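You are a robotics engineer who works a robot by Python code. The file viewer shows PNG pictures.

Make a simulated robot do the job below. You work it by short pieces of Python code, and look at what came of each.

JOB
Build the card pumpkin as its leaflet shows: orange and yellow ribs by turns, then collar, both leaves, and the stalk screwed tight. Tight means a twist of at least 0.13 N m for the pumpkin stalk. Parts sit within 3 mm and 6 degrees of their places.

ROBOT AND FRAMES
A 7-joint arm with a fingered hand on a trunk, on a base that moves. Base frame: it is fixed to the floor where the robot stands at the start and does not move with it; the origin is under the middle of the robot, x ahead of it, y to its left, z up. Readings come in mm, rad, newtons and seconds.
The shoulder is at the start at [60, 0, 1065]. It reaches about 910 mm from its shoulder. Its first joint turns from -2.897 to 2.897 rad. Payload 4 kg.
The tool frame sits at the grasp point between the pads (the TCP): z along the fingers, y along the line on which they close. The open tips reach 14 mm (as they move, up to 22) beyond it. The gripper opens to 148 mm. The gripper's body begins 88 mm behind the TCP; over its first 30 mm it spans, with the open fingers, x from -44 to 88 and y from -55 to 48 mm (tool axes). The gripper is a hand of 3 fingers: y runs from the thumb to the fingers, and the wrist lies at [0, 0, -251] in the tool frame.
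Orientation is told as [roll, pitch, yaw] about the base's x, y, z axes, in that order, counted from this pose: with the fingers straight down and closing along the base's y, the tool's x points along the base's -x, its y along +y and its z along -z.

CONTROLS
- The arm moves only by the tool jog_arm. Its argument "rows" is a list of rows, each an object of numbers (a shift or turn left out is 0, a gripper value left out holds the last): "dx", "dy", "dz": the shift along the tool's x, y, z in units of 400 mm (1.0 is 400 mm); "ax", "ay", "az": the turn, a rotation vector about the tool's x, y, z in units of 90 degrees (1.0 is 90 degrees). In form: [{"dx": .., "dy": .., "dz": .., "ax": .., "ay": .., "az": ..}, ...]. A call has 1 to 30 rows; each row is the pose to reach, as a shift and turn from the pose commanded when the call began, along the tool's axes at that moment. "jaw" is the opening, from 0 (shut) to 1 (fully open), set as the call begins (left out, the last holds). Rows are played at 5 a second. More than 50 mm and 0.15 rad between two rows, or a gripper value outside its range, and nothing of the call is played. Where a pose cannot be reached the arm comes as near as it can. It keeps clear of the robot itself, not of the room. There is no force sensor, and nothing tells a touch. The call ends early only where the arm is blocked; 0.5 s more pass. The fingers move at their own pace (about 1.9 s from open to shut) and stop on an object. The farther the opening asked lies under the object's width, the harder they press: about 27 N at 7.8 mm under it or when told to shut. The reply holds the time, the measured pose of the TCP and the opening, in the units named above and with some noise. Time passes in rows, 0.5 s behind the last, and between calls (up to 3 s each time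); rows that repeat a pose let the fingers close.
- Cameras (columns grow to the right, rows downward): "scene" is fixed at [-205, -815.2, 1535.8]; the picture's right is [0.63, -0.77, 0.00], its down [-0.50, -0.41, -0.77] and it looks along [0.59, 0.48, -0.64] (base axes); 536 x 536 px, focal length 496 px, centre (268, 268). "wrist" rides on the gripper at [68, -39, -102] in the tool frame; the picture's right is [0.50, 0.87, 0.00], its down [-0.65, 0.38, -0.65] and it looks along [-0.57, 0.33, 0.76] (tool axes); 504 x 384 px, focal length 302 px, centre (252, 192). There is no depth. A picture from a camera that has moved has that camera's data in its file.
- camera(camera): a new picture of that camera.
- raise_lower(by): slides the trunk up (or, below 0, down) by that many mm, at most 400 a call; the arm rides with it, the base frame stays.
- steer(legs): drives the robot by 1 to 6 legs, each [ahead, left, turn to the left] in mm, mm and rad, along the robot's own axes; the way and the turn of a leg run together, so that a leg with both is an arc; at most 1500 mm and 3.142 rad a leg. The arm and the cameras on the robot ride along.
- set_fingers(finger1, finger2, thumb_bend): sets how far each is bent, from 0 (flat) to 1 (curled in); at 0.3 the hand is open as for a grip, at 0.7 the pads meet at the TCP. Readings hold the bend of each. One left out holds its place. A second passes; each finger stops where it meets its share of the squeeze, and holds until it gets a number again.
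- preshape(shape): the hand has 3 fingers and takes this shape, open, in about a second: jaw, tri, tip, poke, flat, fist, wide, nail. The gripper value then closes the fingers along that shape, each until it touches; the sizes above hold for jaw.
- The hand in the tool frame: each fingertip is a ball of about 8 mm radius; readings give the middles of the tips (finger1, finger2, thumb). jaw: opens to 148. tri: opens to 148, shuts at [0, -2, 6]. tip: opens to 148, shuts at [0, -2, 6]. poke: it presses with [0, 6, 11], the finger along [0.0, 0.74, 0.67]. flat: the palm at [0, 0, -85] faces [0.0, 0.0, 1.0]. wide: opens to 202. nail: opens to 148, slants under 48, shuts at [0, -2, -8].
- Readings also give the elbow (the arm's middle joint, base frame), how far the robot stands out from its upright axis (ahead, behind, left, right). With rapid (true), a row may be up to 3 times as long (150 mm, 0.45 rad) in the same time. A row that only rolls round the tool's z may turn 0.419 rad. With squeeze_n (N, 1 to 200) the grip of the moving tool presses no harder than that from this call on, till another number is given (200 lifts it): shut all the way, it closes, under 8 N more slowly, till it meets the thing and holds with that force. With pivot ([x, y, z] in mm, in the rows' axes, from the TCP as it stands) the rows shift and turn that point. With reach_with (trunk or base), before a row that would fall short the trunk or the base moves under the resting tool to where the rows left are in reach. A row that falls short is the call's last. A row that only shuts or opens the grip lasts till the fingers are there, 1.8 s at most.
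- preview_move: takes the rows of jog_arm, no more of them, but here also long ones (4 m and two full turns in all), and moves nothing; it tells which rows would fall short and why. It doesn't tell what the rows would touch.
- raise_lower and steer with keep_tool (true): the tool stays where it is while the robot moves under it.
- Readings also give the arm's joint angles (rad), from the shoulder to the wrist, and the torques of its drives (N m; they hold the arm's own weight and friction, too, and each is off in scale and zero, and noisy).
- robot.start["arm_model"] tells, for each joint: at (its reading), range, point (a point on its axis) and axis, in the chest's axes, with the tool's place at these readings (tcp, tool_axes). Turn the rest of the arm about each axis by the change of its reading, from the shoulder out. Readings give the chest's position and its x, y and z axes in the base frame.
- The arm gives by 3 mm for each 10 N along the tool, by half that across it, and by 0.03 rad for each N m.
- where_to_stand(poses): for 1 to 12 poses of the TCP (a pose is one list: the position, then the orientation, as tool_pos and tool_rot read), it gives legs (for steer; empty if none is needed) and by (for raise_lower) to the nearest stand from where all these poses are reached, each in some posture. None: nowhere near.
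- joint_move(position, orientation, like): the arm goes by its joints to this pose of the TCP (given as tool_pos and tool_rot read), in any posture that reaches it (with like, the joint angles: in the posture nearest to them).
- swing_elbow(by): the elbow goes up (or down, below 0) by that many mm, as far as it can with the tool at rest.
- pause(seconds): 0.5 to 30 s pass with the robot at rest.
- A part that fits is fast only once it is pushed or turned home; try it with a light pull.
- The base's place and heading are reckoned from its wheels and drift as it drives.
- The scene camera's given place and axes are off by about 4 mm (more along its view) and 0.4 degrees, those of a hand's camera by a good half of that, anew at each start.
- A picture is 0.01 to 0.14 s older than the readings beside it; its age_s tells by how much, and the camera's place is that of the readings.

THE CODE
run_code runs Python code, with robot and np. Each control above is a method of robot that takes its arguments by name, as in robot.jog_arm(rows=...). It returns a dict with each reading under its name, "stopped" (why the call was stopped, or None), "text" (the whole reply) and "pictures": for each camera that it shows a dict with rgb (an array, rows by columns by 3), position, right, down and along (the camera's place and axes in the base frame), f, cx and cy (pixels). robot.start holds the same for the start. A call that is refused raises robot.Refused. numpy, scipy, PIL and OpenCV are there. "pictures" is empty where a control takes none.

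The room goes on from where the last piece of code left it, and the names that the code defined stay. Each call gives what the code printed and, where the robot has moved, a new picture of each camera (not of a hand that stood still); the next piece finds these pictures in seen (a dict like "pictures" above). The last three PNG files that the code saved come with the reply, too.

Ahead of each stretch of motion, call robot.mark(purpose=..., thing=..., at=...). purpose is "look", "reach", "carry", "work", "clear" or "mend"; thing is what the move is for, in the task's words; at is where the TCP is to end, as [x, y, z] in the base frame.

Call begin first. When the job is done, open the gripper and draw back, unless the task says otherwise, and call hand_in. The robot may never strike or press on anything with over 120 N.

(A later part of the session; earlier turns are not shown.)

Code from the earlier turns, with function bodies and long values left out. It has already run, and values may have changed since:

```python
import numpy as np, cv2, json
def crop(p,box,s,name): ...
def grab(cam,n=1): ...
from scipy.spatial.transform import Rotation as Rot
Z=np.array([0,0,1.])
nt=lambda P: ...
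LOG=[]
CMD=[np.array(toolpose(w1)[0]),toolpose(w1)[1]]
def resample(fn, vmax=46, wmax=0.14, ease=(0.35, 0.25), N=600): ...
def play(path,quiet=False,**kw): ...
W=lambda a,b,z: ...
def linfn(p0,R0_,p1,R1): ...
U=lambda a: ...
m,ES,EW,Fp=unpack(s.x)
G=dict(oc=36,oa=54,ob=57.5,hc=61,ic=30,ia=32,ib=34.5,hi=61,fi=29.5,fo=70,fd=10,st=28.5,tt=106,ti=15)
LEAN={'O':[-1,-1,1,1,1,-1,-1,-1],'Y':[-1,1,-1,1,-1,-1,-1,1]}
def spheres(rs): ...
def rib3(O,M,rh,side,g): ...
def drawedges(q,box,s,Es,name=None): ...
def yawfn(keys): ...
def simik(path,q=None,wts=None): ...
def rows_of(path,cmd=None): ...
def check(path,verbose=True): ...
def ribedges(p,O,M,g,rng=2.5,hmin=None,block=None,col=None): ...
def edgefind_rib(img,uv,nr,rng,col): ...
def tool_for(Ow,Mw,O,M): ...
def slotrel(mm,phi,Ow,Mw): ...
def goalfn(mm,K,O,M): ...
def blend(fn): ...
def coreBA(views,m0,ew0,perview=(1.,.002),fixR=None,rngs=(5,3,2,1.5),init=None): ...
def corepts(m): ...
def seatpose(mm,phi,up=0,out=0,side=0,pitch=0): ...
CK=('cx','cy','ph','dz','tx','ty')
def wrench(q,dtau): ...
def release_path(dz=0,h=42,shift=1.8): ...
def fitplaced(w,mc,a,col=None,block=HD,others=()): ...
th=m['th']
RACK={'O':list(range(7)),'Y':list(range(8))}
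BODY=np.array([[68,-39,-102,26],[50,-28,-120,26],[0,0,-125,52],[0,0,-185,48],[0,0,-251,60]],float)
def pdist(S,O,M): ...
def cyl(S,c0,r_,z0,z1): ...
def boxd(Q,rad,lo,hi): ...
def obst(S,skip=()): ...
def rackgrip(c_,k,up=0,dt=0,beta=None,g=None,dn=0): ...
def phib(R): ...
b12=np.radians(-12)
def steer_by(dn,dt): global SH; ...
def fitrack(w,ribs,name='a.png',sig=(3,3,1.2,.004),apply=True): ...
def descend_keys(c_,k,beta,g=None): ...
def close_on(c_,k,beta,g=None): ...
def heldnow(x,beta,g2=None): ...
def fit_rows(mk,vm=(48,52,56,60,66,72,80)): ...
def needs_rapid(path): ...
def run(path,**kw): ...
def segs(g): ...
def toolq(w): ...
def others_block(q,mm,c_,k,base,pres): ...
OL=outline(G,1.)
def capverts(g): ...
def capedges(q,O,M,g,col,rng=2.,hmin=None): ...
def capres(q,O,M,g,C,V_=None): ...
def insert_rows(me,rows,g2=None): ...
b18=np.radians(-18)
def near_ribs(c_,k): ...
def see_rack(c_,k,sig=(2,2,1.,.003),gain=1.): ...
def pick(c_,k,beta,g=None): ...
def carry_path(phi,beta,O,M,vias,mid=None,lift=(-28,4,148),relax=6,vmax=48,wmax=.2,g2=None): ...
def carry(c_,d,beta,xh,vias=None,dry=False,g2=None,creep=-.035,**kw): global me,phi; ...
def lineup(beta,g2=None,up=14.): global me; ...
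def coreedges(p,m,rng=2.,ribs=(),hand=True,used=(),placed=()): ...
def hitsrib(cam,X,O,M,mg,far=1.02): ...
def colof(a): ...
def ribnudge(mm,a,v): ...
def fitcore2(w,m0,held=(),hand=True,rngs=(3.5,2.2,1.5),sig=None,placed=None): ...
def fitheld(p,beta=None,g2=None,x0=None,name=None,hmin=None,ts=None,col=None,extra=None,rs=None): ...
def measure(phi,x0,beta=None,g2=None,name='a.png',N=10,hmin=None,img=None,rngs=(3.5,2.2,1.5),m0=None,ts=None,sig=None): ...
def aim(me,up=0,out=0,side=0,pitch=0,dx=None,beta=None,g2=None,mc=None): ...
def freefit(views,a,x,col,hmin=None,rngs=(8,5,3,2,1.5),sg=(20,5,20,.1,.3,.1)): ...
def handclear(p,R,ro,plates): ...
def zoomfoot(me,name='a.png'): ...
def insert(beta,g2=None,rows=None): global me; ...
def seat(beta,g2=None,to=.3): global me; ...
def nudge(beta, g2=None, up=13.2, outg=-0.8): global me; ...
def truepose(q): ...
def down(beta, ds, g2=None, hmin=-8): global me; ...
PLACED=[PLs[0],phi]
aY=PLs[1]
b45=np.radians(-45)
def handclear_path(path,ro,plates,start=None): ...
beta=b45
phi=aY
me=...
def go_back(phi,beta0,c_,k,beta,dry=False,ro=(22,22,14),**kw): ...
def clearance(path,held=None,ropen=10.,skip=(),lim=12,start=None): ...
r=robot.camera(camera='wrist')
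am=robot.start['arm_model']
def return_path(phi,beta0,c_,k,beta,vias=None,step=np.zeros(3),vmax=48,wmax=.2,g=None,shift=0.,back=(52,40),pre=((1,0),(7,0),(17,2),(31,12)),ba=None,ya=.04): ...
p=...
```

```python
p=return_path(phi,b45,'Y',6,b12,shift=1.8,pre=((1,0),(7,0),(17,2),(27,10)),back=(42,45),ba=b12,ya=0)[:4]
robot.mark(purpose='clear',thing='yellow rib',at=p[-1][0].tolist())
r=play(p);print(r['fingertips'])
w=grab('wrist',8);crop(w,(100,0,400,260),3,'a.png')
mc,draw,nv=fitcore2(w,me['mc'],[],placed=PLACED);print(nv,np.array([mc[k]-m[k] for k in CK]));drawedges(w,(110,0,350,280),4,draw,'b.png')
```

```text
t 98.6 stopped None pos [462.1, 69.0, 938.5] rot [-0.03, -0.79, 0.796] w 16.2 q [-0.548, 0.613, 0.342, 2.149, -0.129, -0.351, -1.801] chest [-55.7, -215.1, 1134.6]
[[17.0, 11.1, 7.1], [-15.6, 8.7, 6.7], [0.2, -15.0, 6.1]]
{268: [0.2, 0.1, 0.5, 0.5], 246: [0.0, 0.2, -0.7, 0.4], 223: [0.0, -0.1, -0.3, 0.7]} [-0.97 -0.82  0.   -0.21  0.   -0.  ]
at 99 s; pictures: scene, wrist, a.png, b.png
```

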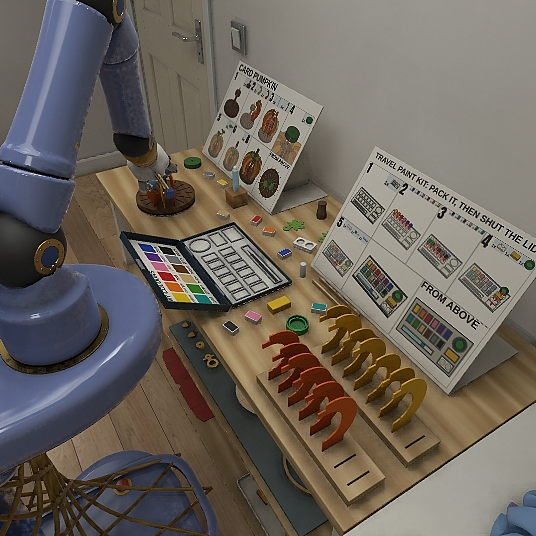

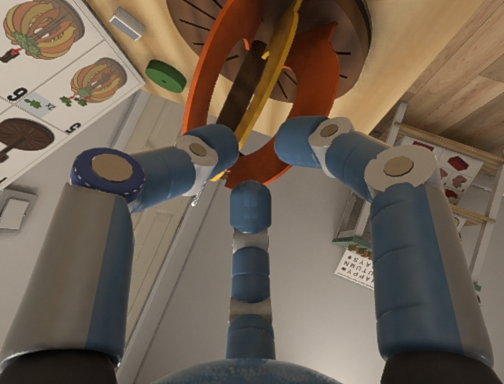

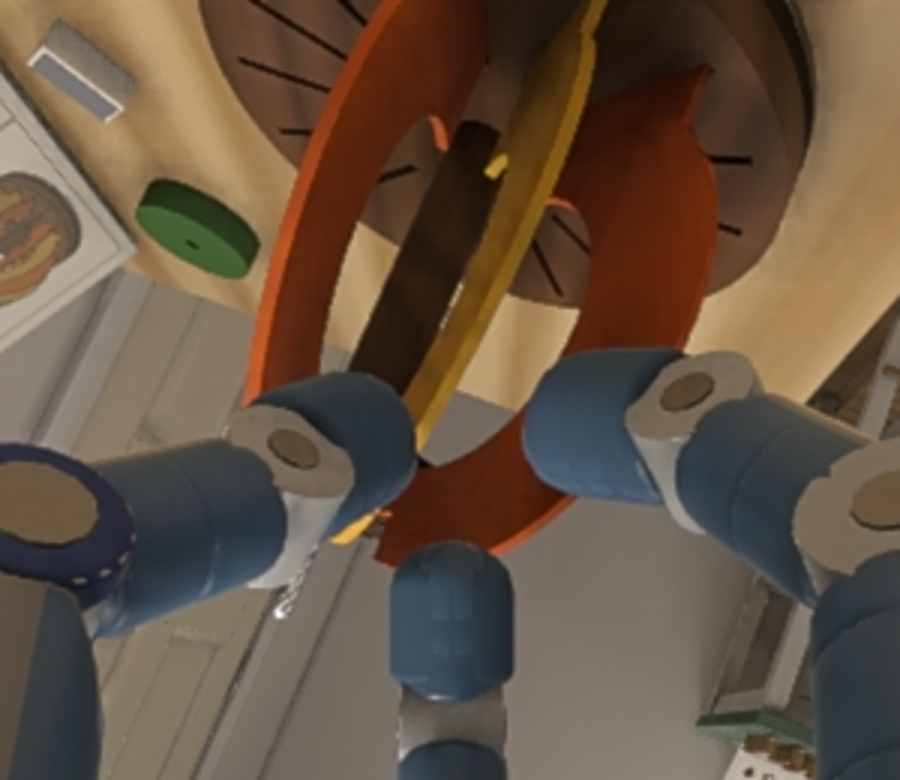

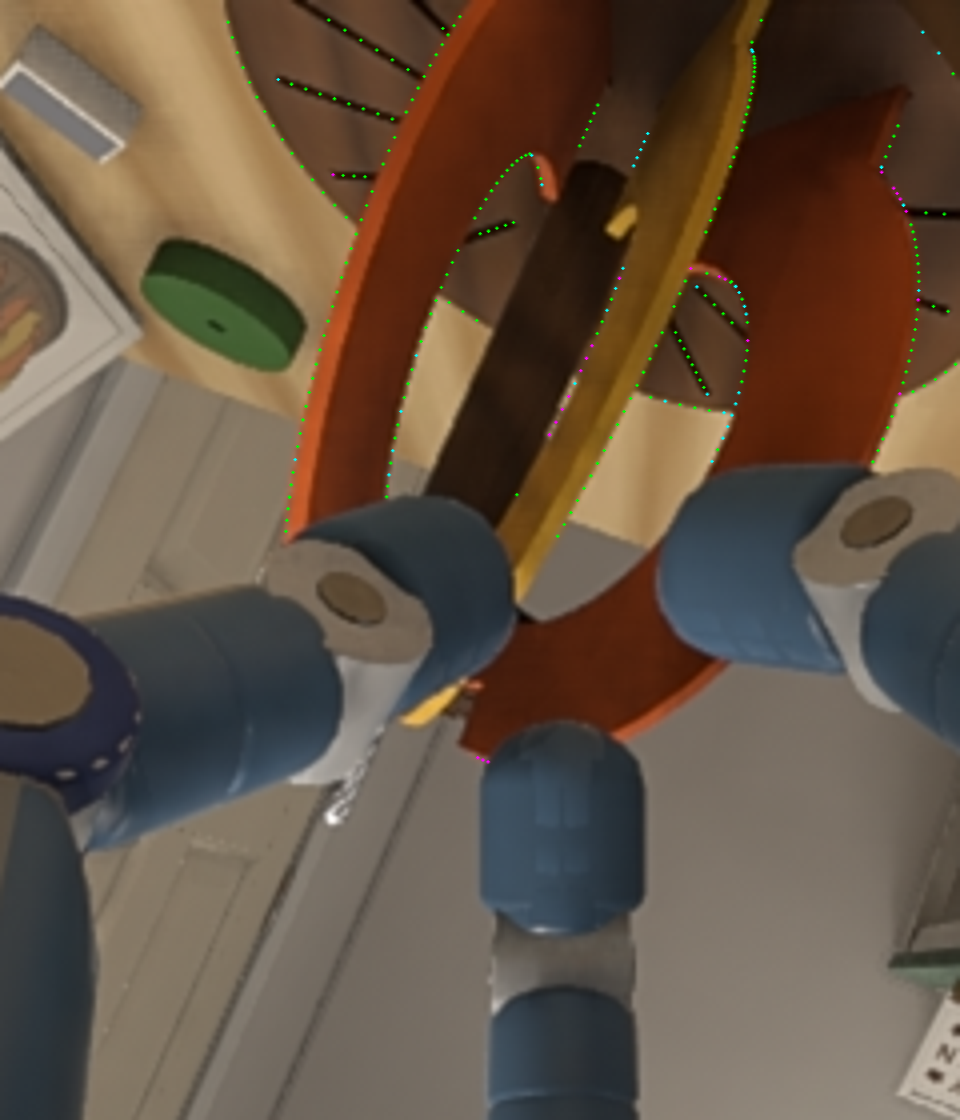

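```python
def return_path(phi,beta0,c_,k,beta,vias=None,step=np.zeros(3),vmax=48,wmax=.2,g=None,shift=0.,back=(52,40),pre=((1,0),(7,0),(17,2),(31,12)),ba=None,ya=.04):
    p0,R=CMD[0].copy(),CMD[1].copy();e=U(np.array(phi));y=-np.cross(Z,e);b=p0+y*shift
    pre=[(b+e*o+Z*u,R) for o,u in pre];ba=beta0 if ba is None else ba
    a=b+e*back[0]+Z*back[1]+(y*back[2] if len(back)>2 else 0);A=nt(a);yaw=phi-th
    hov=rackgrip(c_,k,55,.025*LEAN[c_][k]*110-2,beta,g)[0]-step;B=nt(hov)
    if vias is None: vias=[(W(.5*(A[0]+440),A[1]+.28*(B[1]-A[1]),1008),.68),(W(.3*440+.7*B[0],A[1]+.8*(B[1]-A[1]),1002),.15)]
    keys=[(pre[-1][0] if pre else p0,phi,beta0),(a,phi-ya*yaw,ba)]+[(v[0],th+v[1]*yaw,beta+(ba-beta)*v[1]+np.radians(v[2] if len(v)>2 else 0)) for v in vias]+[(hov,th,beta)]
    fn=yawfn(keys);r0=Rot.from_matrix(fn(0)[1].T@R).as_rotvec()
    def gg(x):
        p,R_=fn(x);return p,R_@Rot.from_rotvec(r0*(1-x)**2).as_matrix()
    return pre+resample(gg,vmax=vmax,wmax=wmax,ease=(.5,.25))
kw=dict(ro=(20.3,18,15),pre=(),back=(15,36),ba=b12,ya=0)
p=go_back(phi,b45,'Y',6,b12,dry=True,**kw);print(np.array(simik(p)).round(2)[[0,1,2,3,4,5,6,8,12,-1]])
```

```text
clearances {}
28 rows: every row is in reach | sim end [ 0.26  1.1  -0.83  0.97  0.58  1.46  0.67]
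NOT RUN [] 28
[[-0.59  0.57  0.31  2.09 -0.1  -0.18 -1.81]
 [-0.7   0.55  0.22  1.95 -0.06  0.16 -1.79]
 [-0.77  0.56  0.16  1.78 -0.08  0.48 -1.75]
 [-0.8   0.53  0.13  1.74 -0.08  0.66 -1.69]
 [-0.82  0.46  0.06  1.83 -0.07  0.64 -1.53]
 [-0.85  0.4  -0.01  1.9  -0.07  0.63 -1.37]
 [-0.89  0.36 -0.09  1.96 -0.08  0.63 -1.21]
 [-0.94  0.29 -0.22  2.05 -0.12  0.64 -0.88]
 [-0.92  0.23 -0.45  2.15 -0.14  0.7  -0.36]
 [ 0.26  1.1  -0.83  0.97  0.58  1.46  0.67]]
at 99 s; pictures: scene, wrist
```

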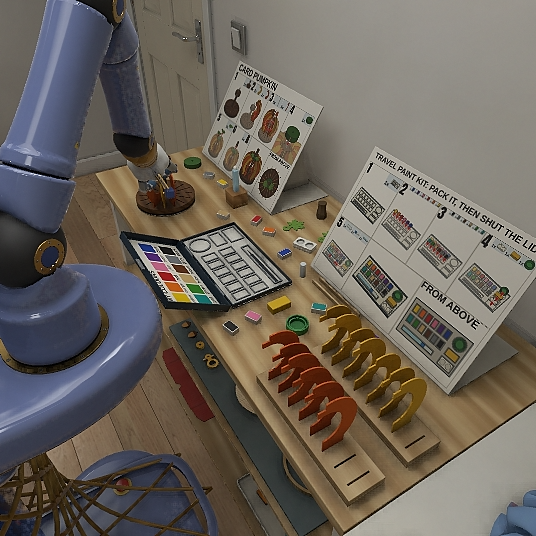

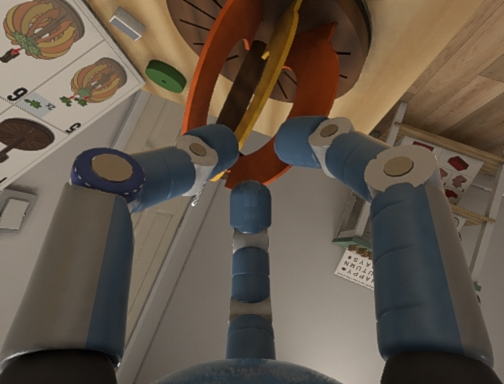

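```python
r=go_back(phi,b45,'Y',6,b12,**kw)
see_rack('Y',6)
```

```text
clearances {}
at the rack 104.6 [0.264, 1.096, -0.826, 0.976, 0.571, 1.459, 0.67]
rack shift n,t,z [-3.87 -0.3  -0.88] turn -3.8 leans {('Y', 3): 37.0, ('Y', 4): -24.0, ('Y', 5): -26.0, ('Y', 6): 47.0, ('O', 3): 38.0, ('O', 4): 33.0, ('O', 5): 26.0} [43, 90, 67, 89, 98, 50, 29]
in command space [-1.16 -0.88  0.27]
at 105 s; pictures: scene, wrist, c.png
```

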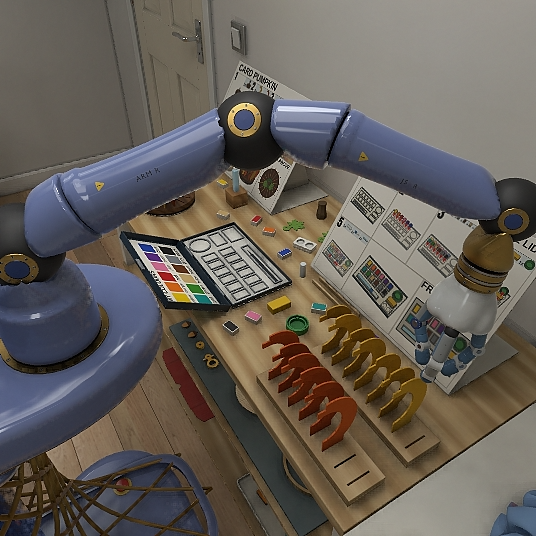

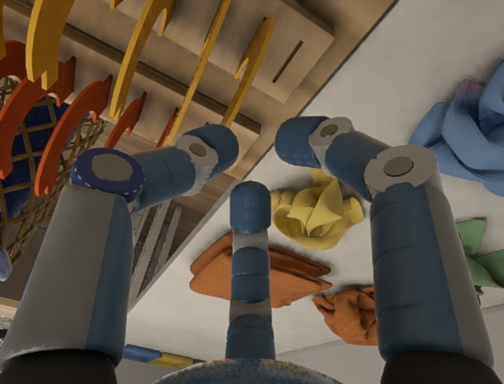

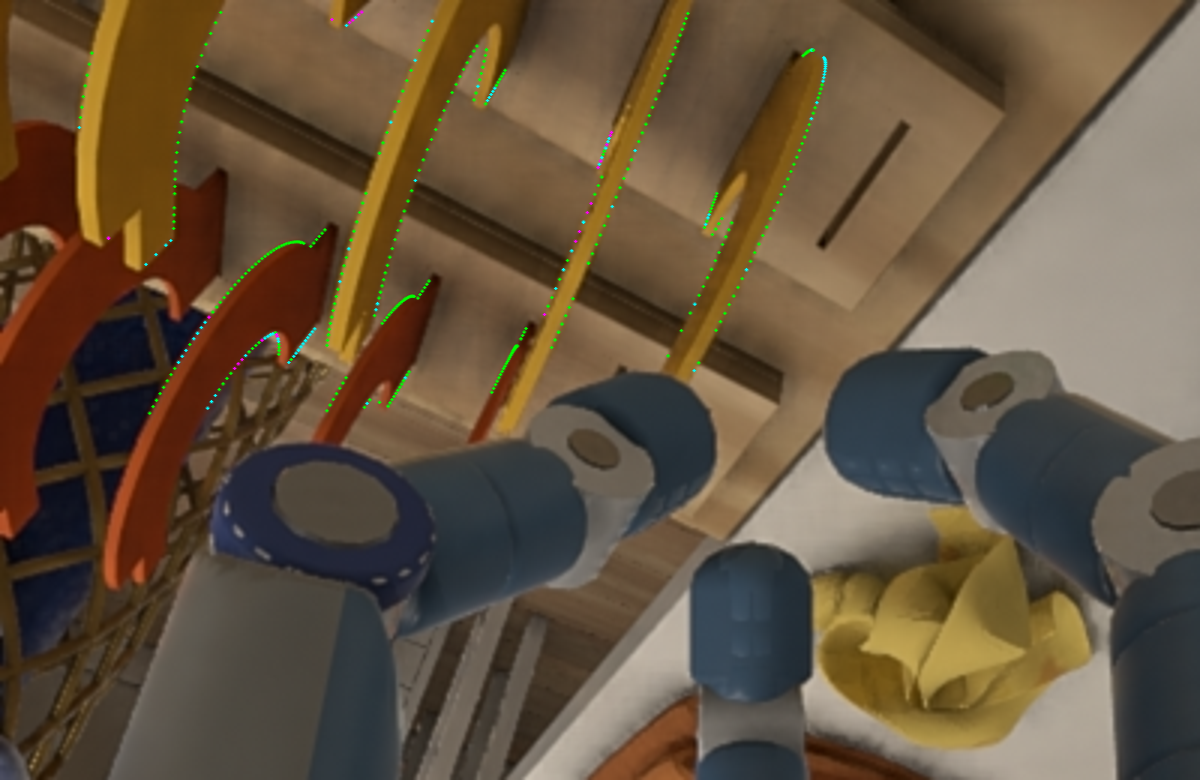

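```python
SQ=8
def close_on(c_,k,beta,g=None):
    kk=rackgrip(c_,k,0,0,beta,g);r=play([kk,kk,kk],quiet=True,jaw=0,squeeze_n=SQ);RACK[c_].remove(k)
    print('closed',r['width'],r['fingertips'],r['time_s']);return r
beta=b12;g2=None
xh=pick('Y',6,beta)
```

```text
clearances {'hand-Y5': (-5.1, 5), 'hand-Y6': (2.2, 5)}
closed 2.8 [[5.7, 3.7, 4.9], [-5.9, 4.0, 5.2], [0.3, -9.0, 5.4]] 108.0
held [-0.37  0.83  1.1 ] [ -2.22 -11.6   11.26] 125 0.11
at 108 s; pictures: scene, wrist, b.png
```

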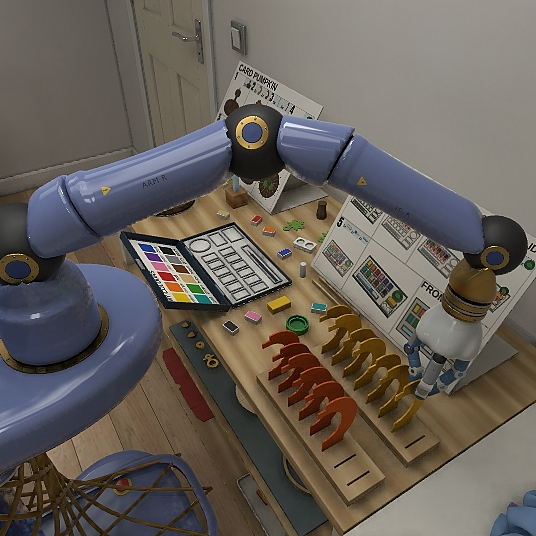

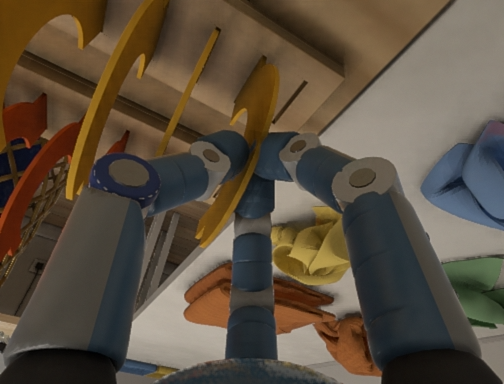

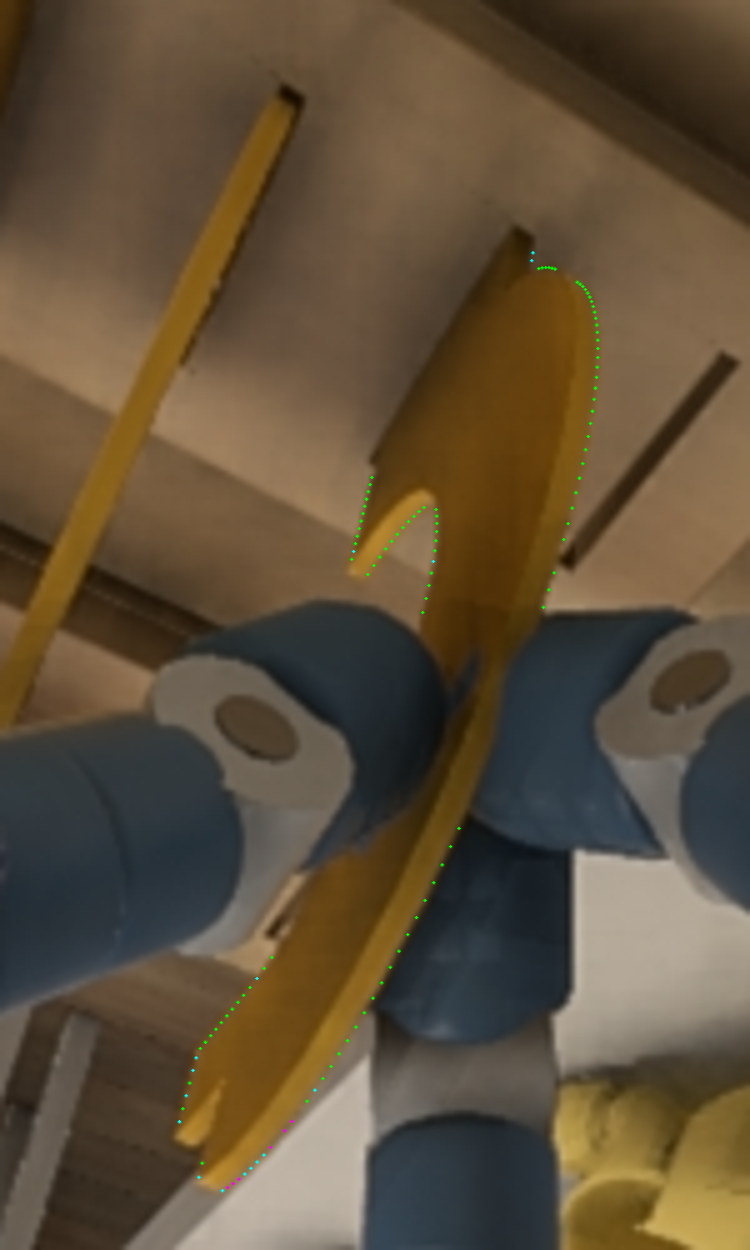

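```python
me_=carry('Y',200.6,beta,xh,creep=-.02)
```

```text
clearances {'hand-Y5': (5.0, 1), 'rib-disc': (5.6, 30), 'rib-P223': (9.2, 30), 'rib-hub': (8.0, 30), 'hand-P223': (10.7, 30)}
at the core 114.4 [-1.127, 0.81, -0.045, 1.389, -0.213, 0.784, -0.686]
held [0.01 0.75 1.09] [-19.14 -13.1    9.91] 117 0.1 | core [-0.34 -1.45 -1.62  0.3  -1.63 -0.06] 68 0.1 | arm [ 1.78 -0.68 -0.59]
  out/side/up  foot in [-1.38 -1.18 19.21] foot out [-1.4  -1.09 18.16] tab [ 1.35 -1.12 19.53] grip [ 1.26 -1.   18.18] {223: [0.1, -0.1, -0.9, 0.3], 246: [0.1, 0.1, -0.8, 0.8], 268: [0.1, 0.0, 0.5, 0.6]}
at 114 s; pictures: scene, wrist, a.png
```

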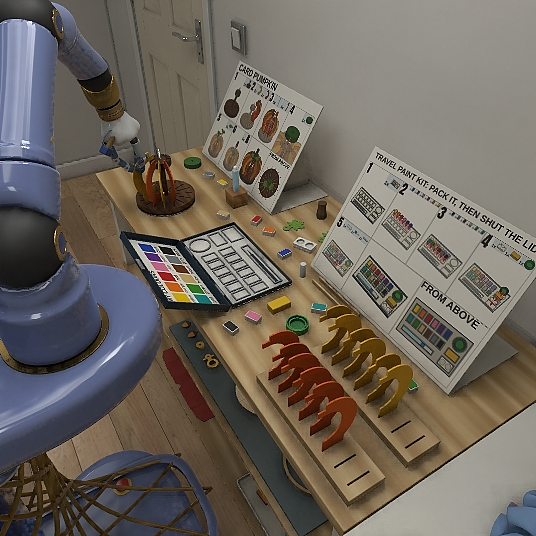

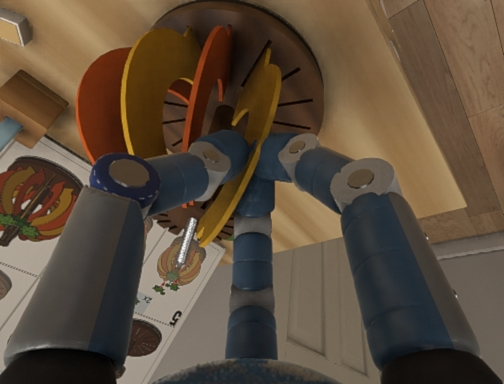

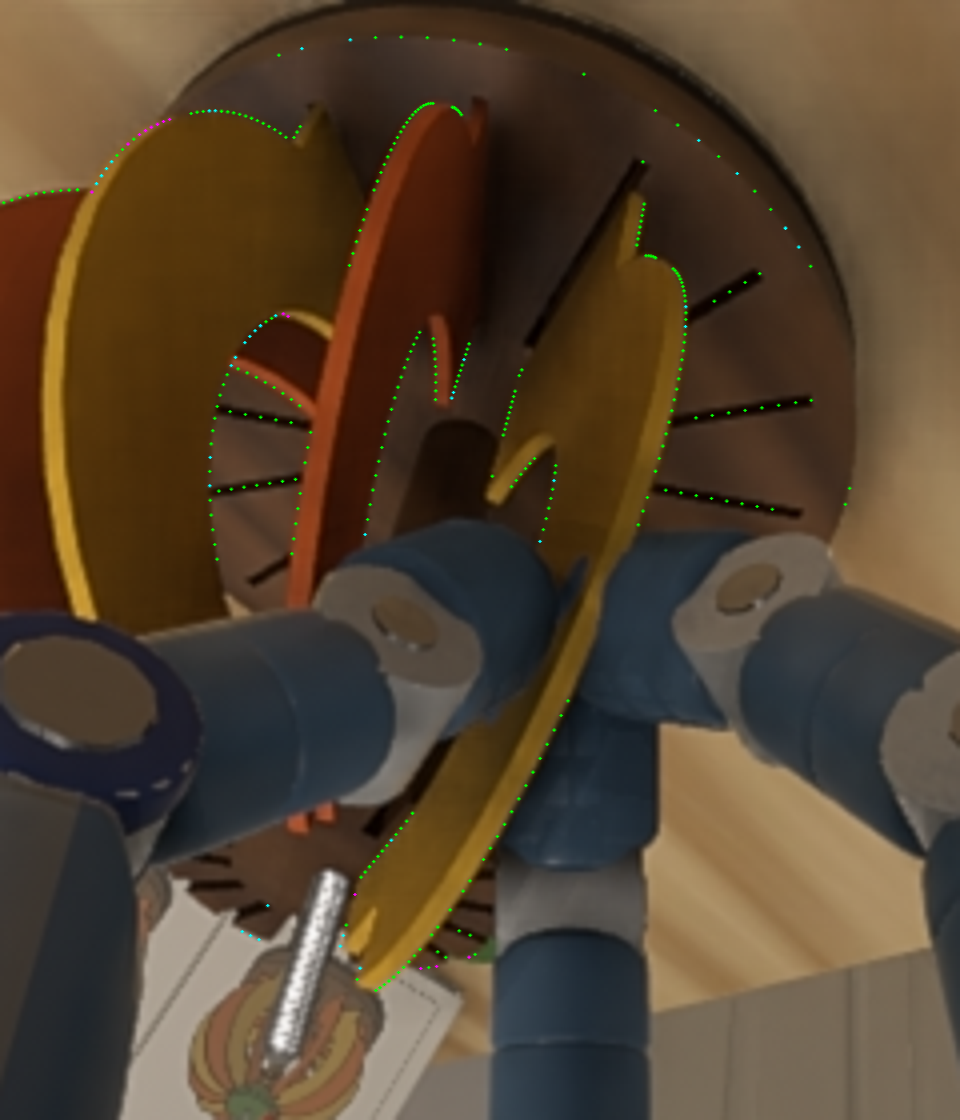

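```python
BS=-.25
robot.mark(purpose='carry',thing='yellow rib',at=tool_for(*seatpose(m,phi),me['O'],me['M'])[0].tolist())
print(nudge(beta,g2,up=13.4));zoomfoot(me,'b.png')
```

```text
held [-0.03  0.76  1.19] [-18.6  -15.45   9.89] 103 0.11 | core [-1.58 -1.05 -0.24 -0.74 -0.46  0.05] 76 0.11 | arm [-0.07 -0.13 -1.01]
  out/side/up  foot in [-0.46 -0.29 14.24] foot out [-0.47 -0.22 13.24] tab [ 2.14 -0.5  14.55] grip [ 2.06 -0.4  13.26] {223: [0.2, -0.1, -0.9, 0.4], 246: [0.2, 0.1, -0.8, 1.0], 268: [0.1, 0.1, 0.5, 0.9]}
[-0.04  0.03 -0.25]
at 115 s; pictures: scene, wrist, a.png, b.png
```

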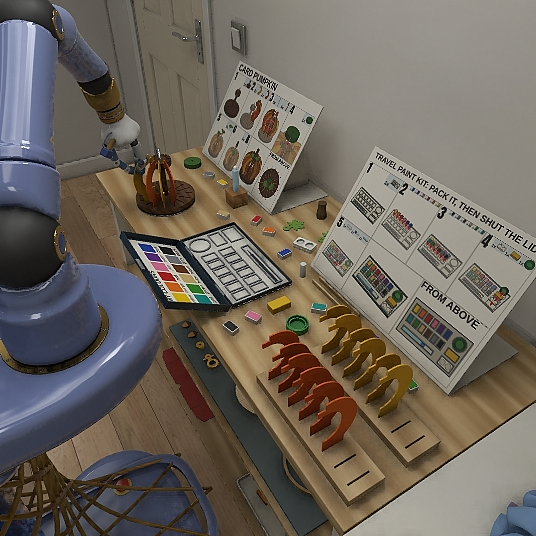

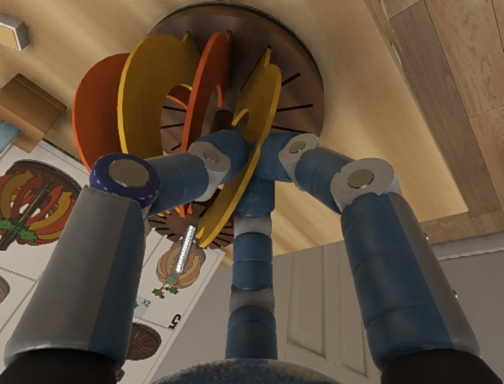

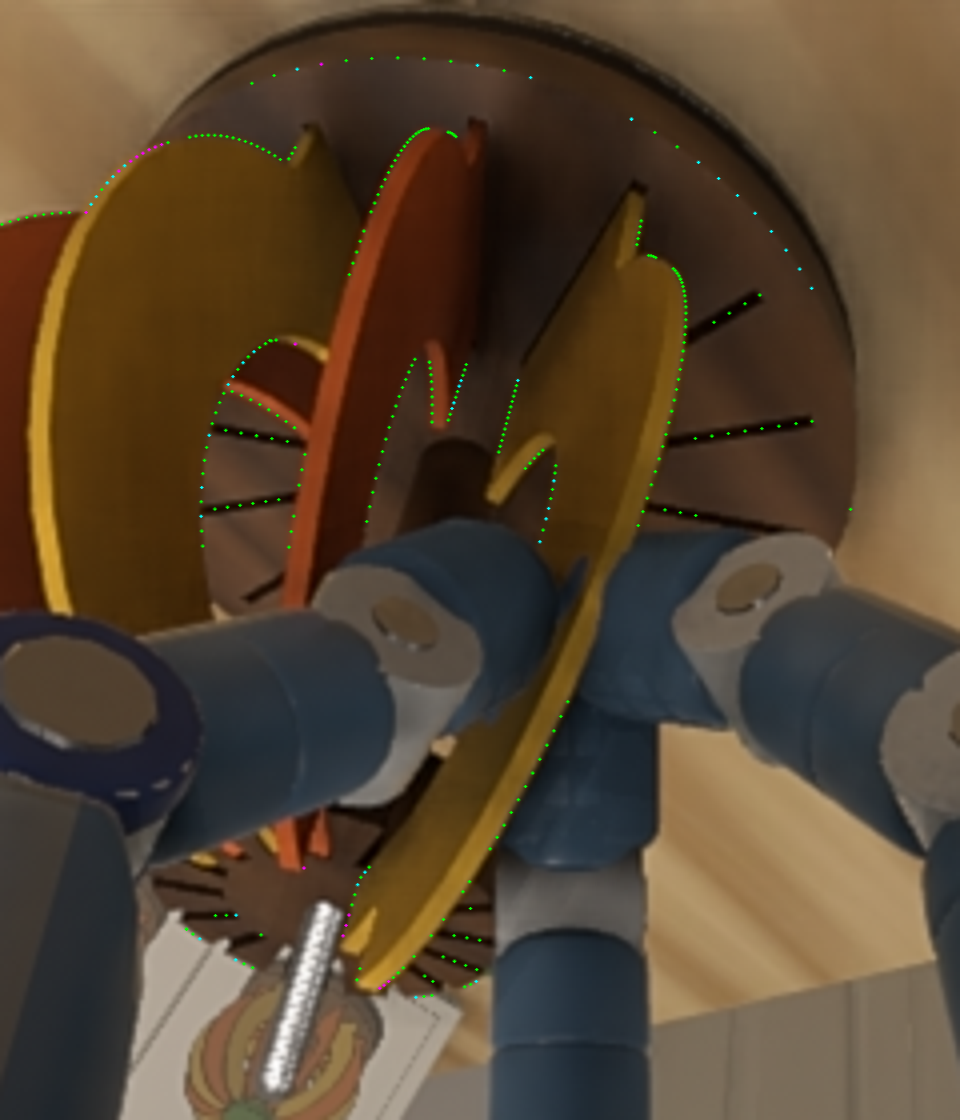

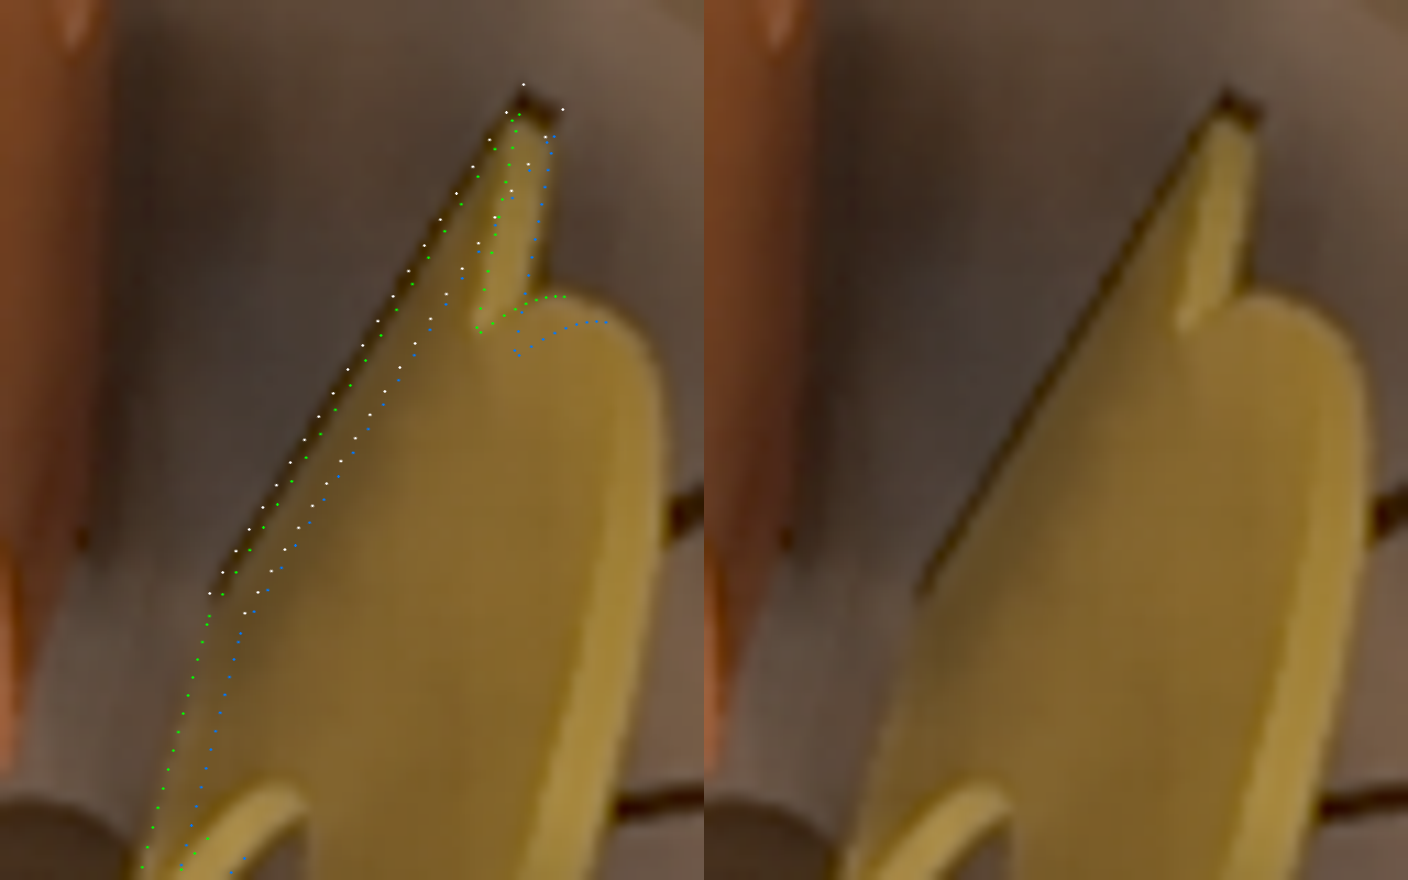

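```python
TQ0=np.array(LOG[-1]['joint torques'])
F=down(beta,[(1.3,0,0),(2.6,0,0),(3.8,0,0),(3.8,0,0)],g2);zoomfoot(me,'b.png')
```

```text
held [0.01 0.82 1.39] [-15.97 -13.48   6.11] 99 0.12 | core [-1.2  -0.55 -0.26  0.06 -0.32  0.35] 79 0.09 | arm [ 0.55  0.81 -0.27]
  out/side/up  foot in [-0.9  -0.29 10.67] foot out [-0.92 -0.37  9.57] tab [ 1.96 -0.65 11.01] grip [ 1.86 -0.74  9.59] {223: [0.2, -0.1, -0.9, 0.5], 246: [0.1, 0.1, -0.8, 1.0], 268: [0.1, 0.1, 0.5, 0.9]}
force [-0.43 -0.14  1.12]
at 116 s; pictures: scene, wrist, a.png, b.png
```

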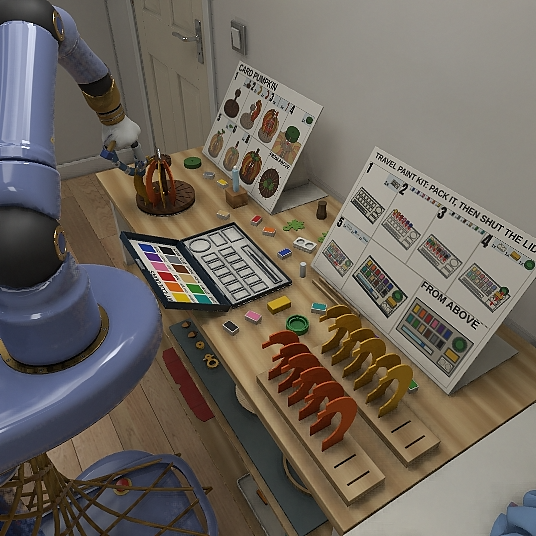

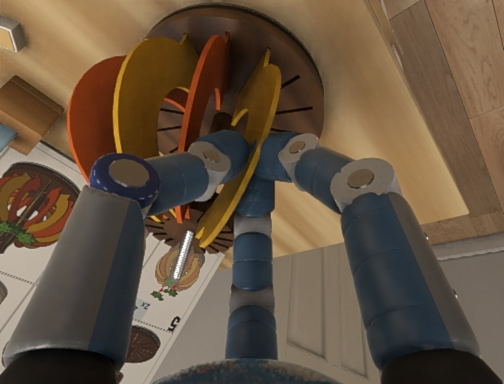

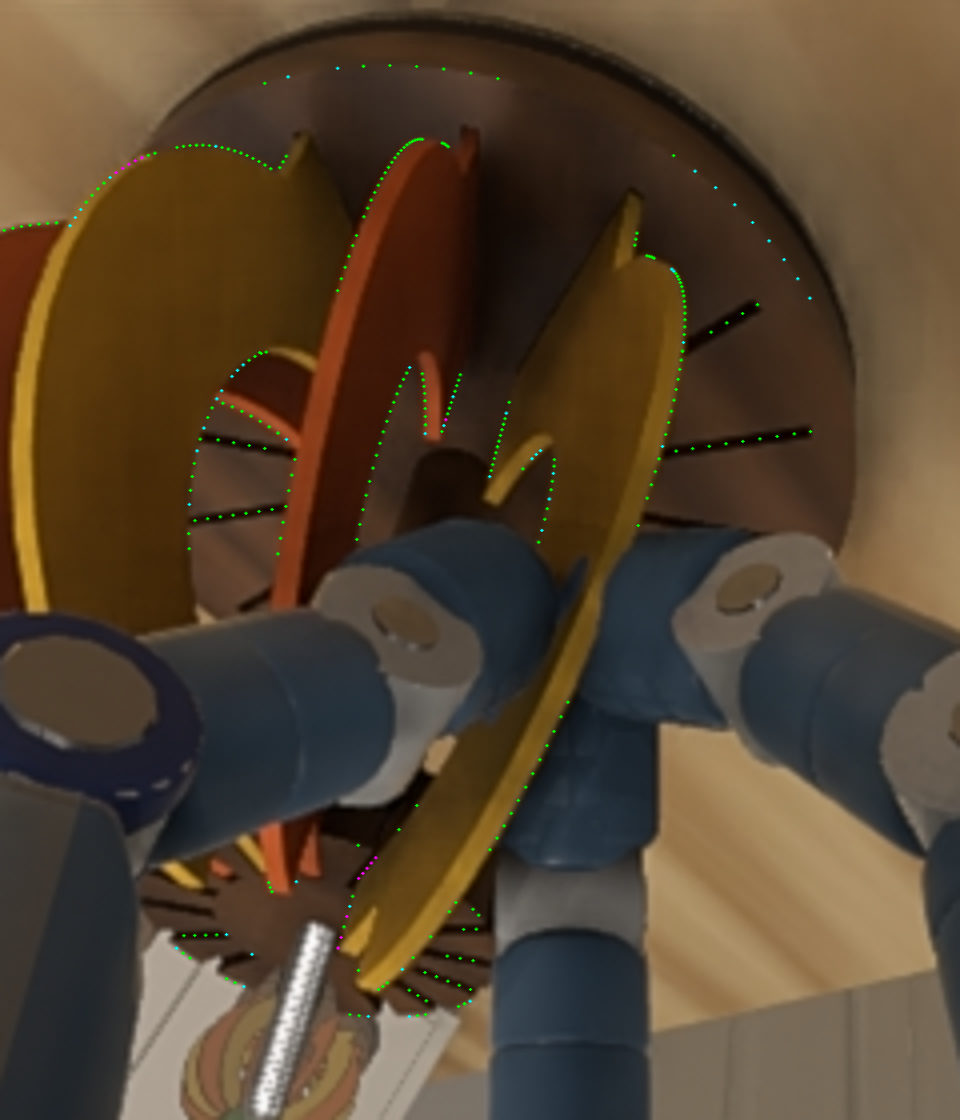

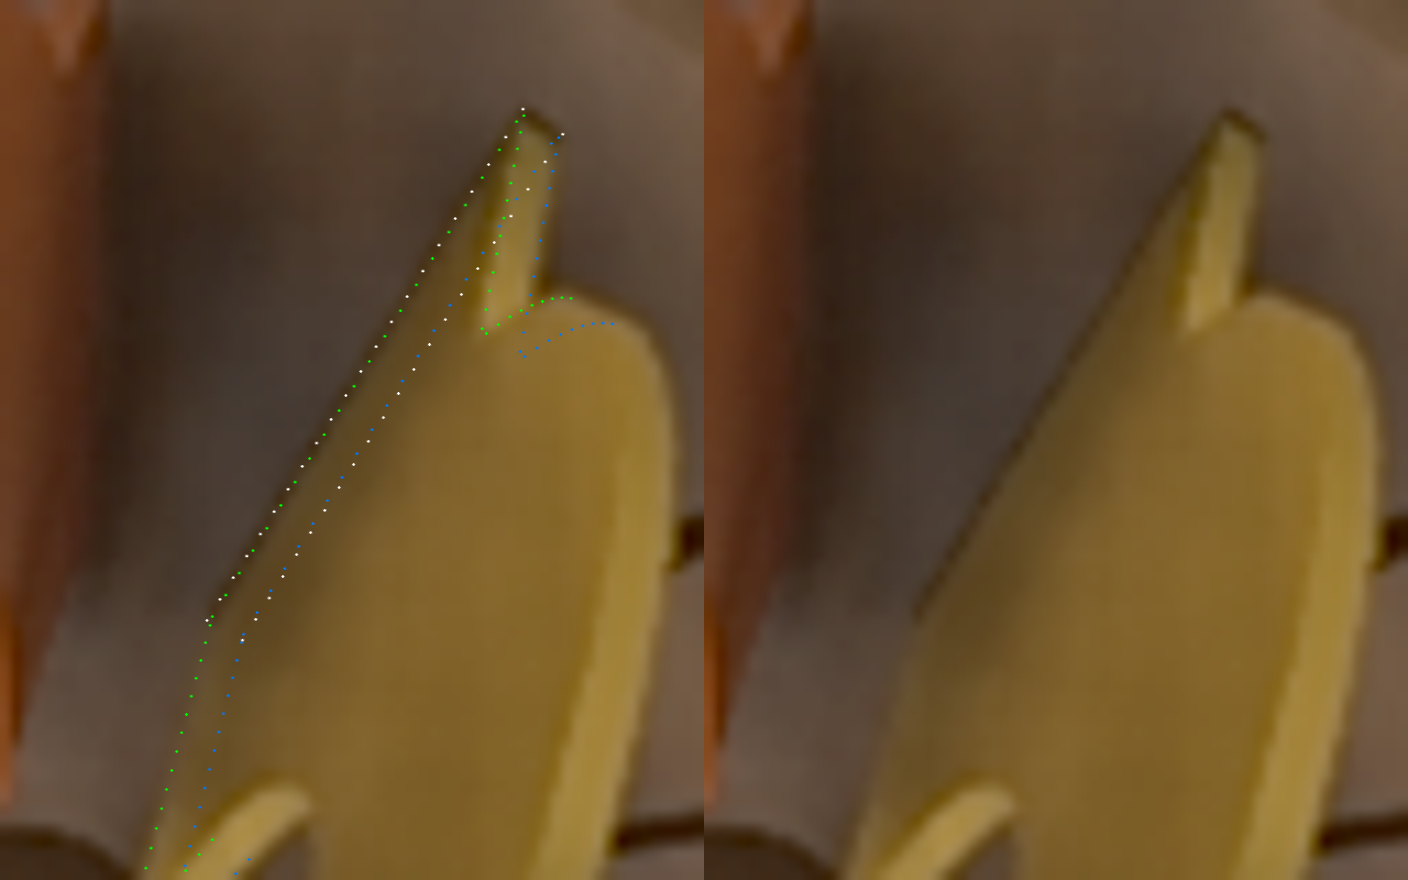

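```python
F=down(beta,[(1.3,0,.3),(2.8,0,.3),(4.3,0,.3),(4.3,0,.3)],g2,hmin=-4)
```

```text
held [0.09 0.78 1.19] [-19.01 -13.57  10.74] 100 0.11 | core [-1.26 -1.55  0.77 -0.8  -0.51  0.48] 92 0.09 | arm [ 0.62 -0.67 -1.13]
  out/side/up  foot in [-0.99 -0.11  6.19] foot out [-1.    0.03  5.09] tab [ 1.9  -0.23  6.53] grip [ 1.8  -0.06  5.1 ] {223: [0.2, -0.0, -0.9, 0.5], 246: [0.1, 0.1, -0.7, 1.1], 268: [0.0, 0.1, 0.5, 1.0]}
force [0.17 0.24 0.05]
at 117 s; pictures: scene, wrist, a.png
```

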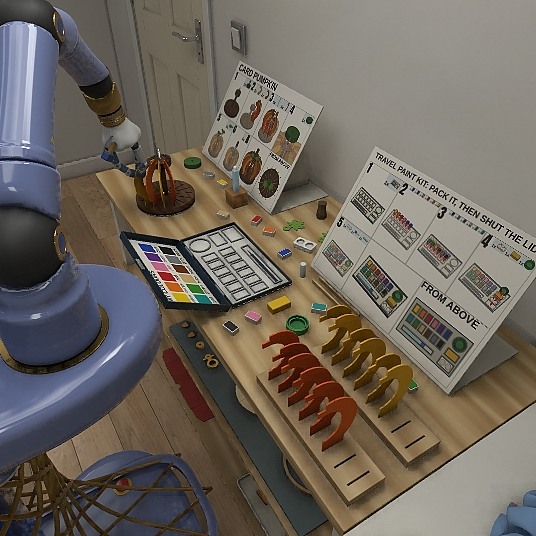

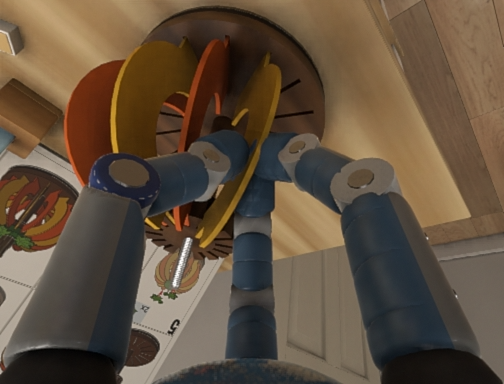

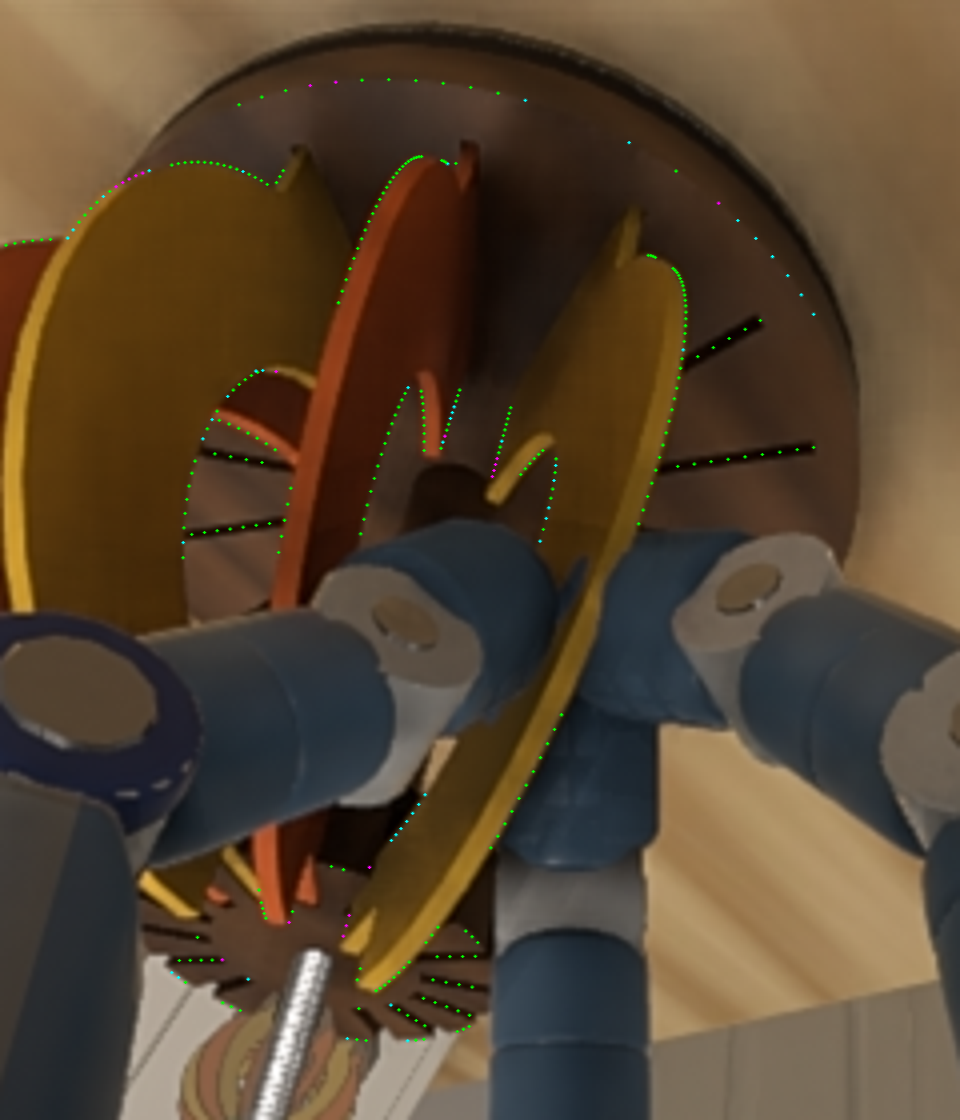

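```python
def finish(beta,g2=None,f=(.61,.61,.67)):
    global me
    me['tq0']=np.array(LOG[-1]['joint torques']);u=me['rel'][1,2]
    rows=[(2.8,0,0,.012),(1.,0,0,.004),(.3,0,0,.002),(.3,0,0,.002)];tq0=me['tq0']
    r=play(insert_rows(me,rows,g2),quiet=True);F_=wrench(r['joint angles'],np.array(r['joint torques'])-tq0);print('force',F_)
    me=measure(me['phi'],me['x'],beta,g2,hmin=1,N=6,name=None)
    if np.linalg.norm(F_)>6 or me['rel'][:2,2].max()>2.5: print('NOT RELEASED');return False
    robot.mark(purpose='clear',thing=('orange' if colof(me['phi'])=='O' else 'yellow')+' rib',at=CMD[0].tolist())
    r=robot.set_fingers(finger1=f[0],finger2=f[1],thumb_bend=f[2]);LOG.append({k:v for k,v in r.items() if k!='pictures'});print(r['fingertips'],r['bend'])
    PLACED.append(me['phi']);look_core();return True
def look_core(name='a.png',m0=None,N=6):
    w=grab('wrist',N);mc,draw,nv=fitcore2(w,m0 or me['mc'],[],placed=PLACED);print(nv,np.array([mc[k]-m[k] for k in CK]))
    if name: drawedges(w,(110,0,350,280),4,draw,name)
    return w,mc,nv
finish(beta,g2)
```

```text
force [ 0.32  0.02 -0.03]
held [0.06 0.71 1.1 ] [-23.55 -12.09  12.84] 103 0.13 | core [ 0.27  0.2  -1.49  0.03 -1.22 -0.99] 85 0.08 | arm [ 1.85  0.89 -0.62]
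  out/side/up  foot in [-0.89 -0.15 -0.55] foot out [-0.89  0.04 -0.86] tab [-0.09 -0.35 -0.45] grip [-0.11 -0.09 -0.85] {223: [0.1, -0.1, -0.9, 0.3], 246: [0.1, 0.2, -0.8, 0.8], 268: [0.0, 0.1, 0.5, 0.9]}
[[13.7, 8.1, 5.0], [-14.1, 7.0, 5.2], [0.0, -14.1, 6.4]] [0.66, 0.66, 0.67]
{201: [-0.2, -0.0, -0.4, 0.4], 223: [0.1, 0.1, -0.8, 0.4], 246: [0.1, 0.2, -0.8, 1.0], 268: [0.0, 0.1, 0.5, 0.9]} [ 0.14 -0.08 -0.    0.16 -0.   -0.  ]
at 119 s; pictures: scene, wrist, a.png
```

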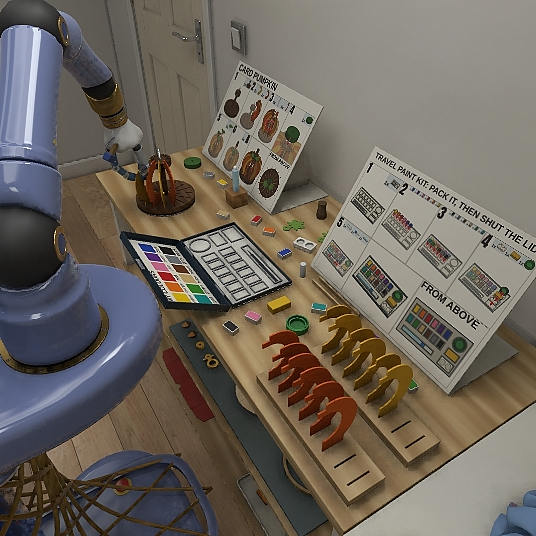

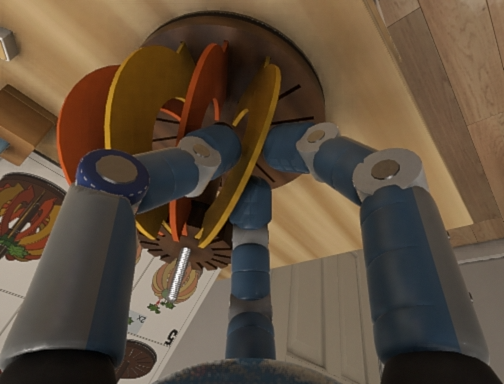

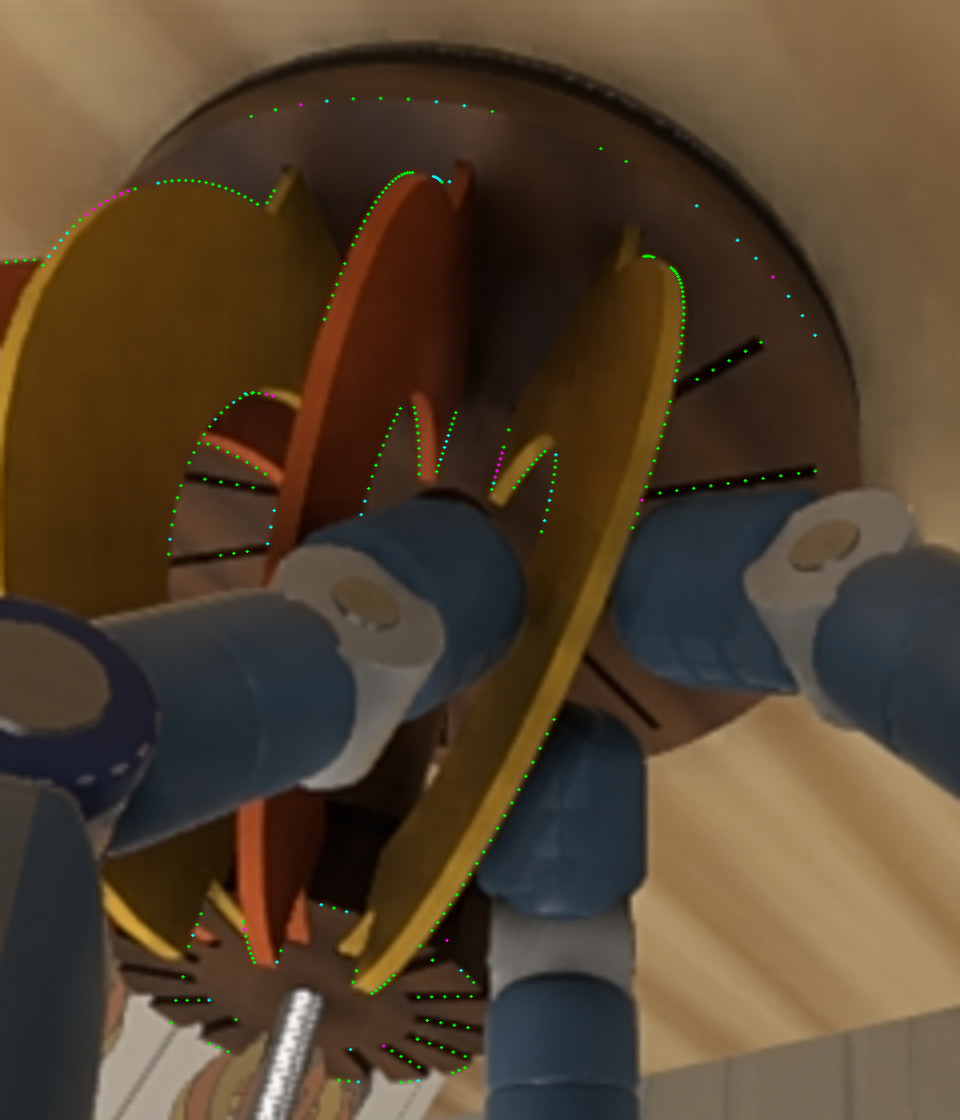

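```python
PRE=((.3,0),(2,0),(9,0),(20,3),(33,14))
r=go_back(phi,beta,'O',5,b12,ro=(22,22,14),shift=1.,pre=PRE,back=(50,42))
if isinstance(r,dict): see_rack('O',5)
```

```text
clearances {'hand-P223': (0.1, 1), 'hand-P201': (1.1, 1)}
at the rack 125.0 [0.077, 0.806, -0.899, 1.644, 0.494, 1.145, 0.48]
rack shift n,t,z [-0.28  1.74  0.21] turn 0.5 leans {('O', 2): 29.0, ('O', 3): 29.0, ('O', 4): 29.0, ('O', 5): 26.0} [64, 104, 97, 110]
in command space [1.2  0.39 1.03]
at 125 s; pictures: scene, wrist, c.png
```

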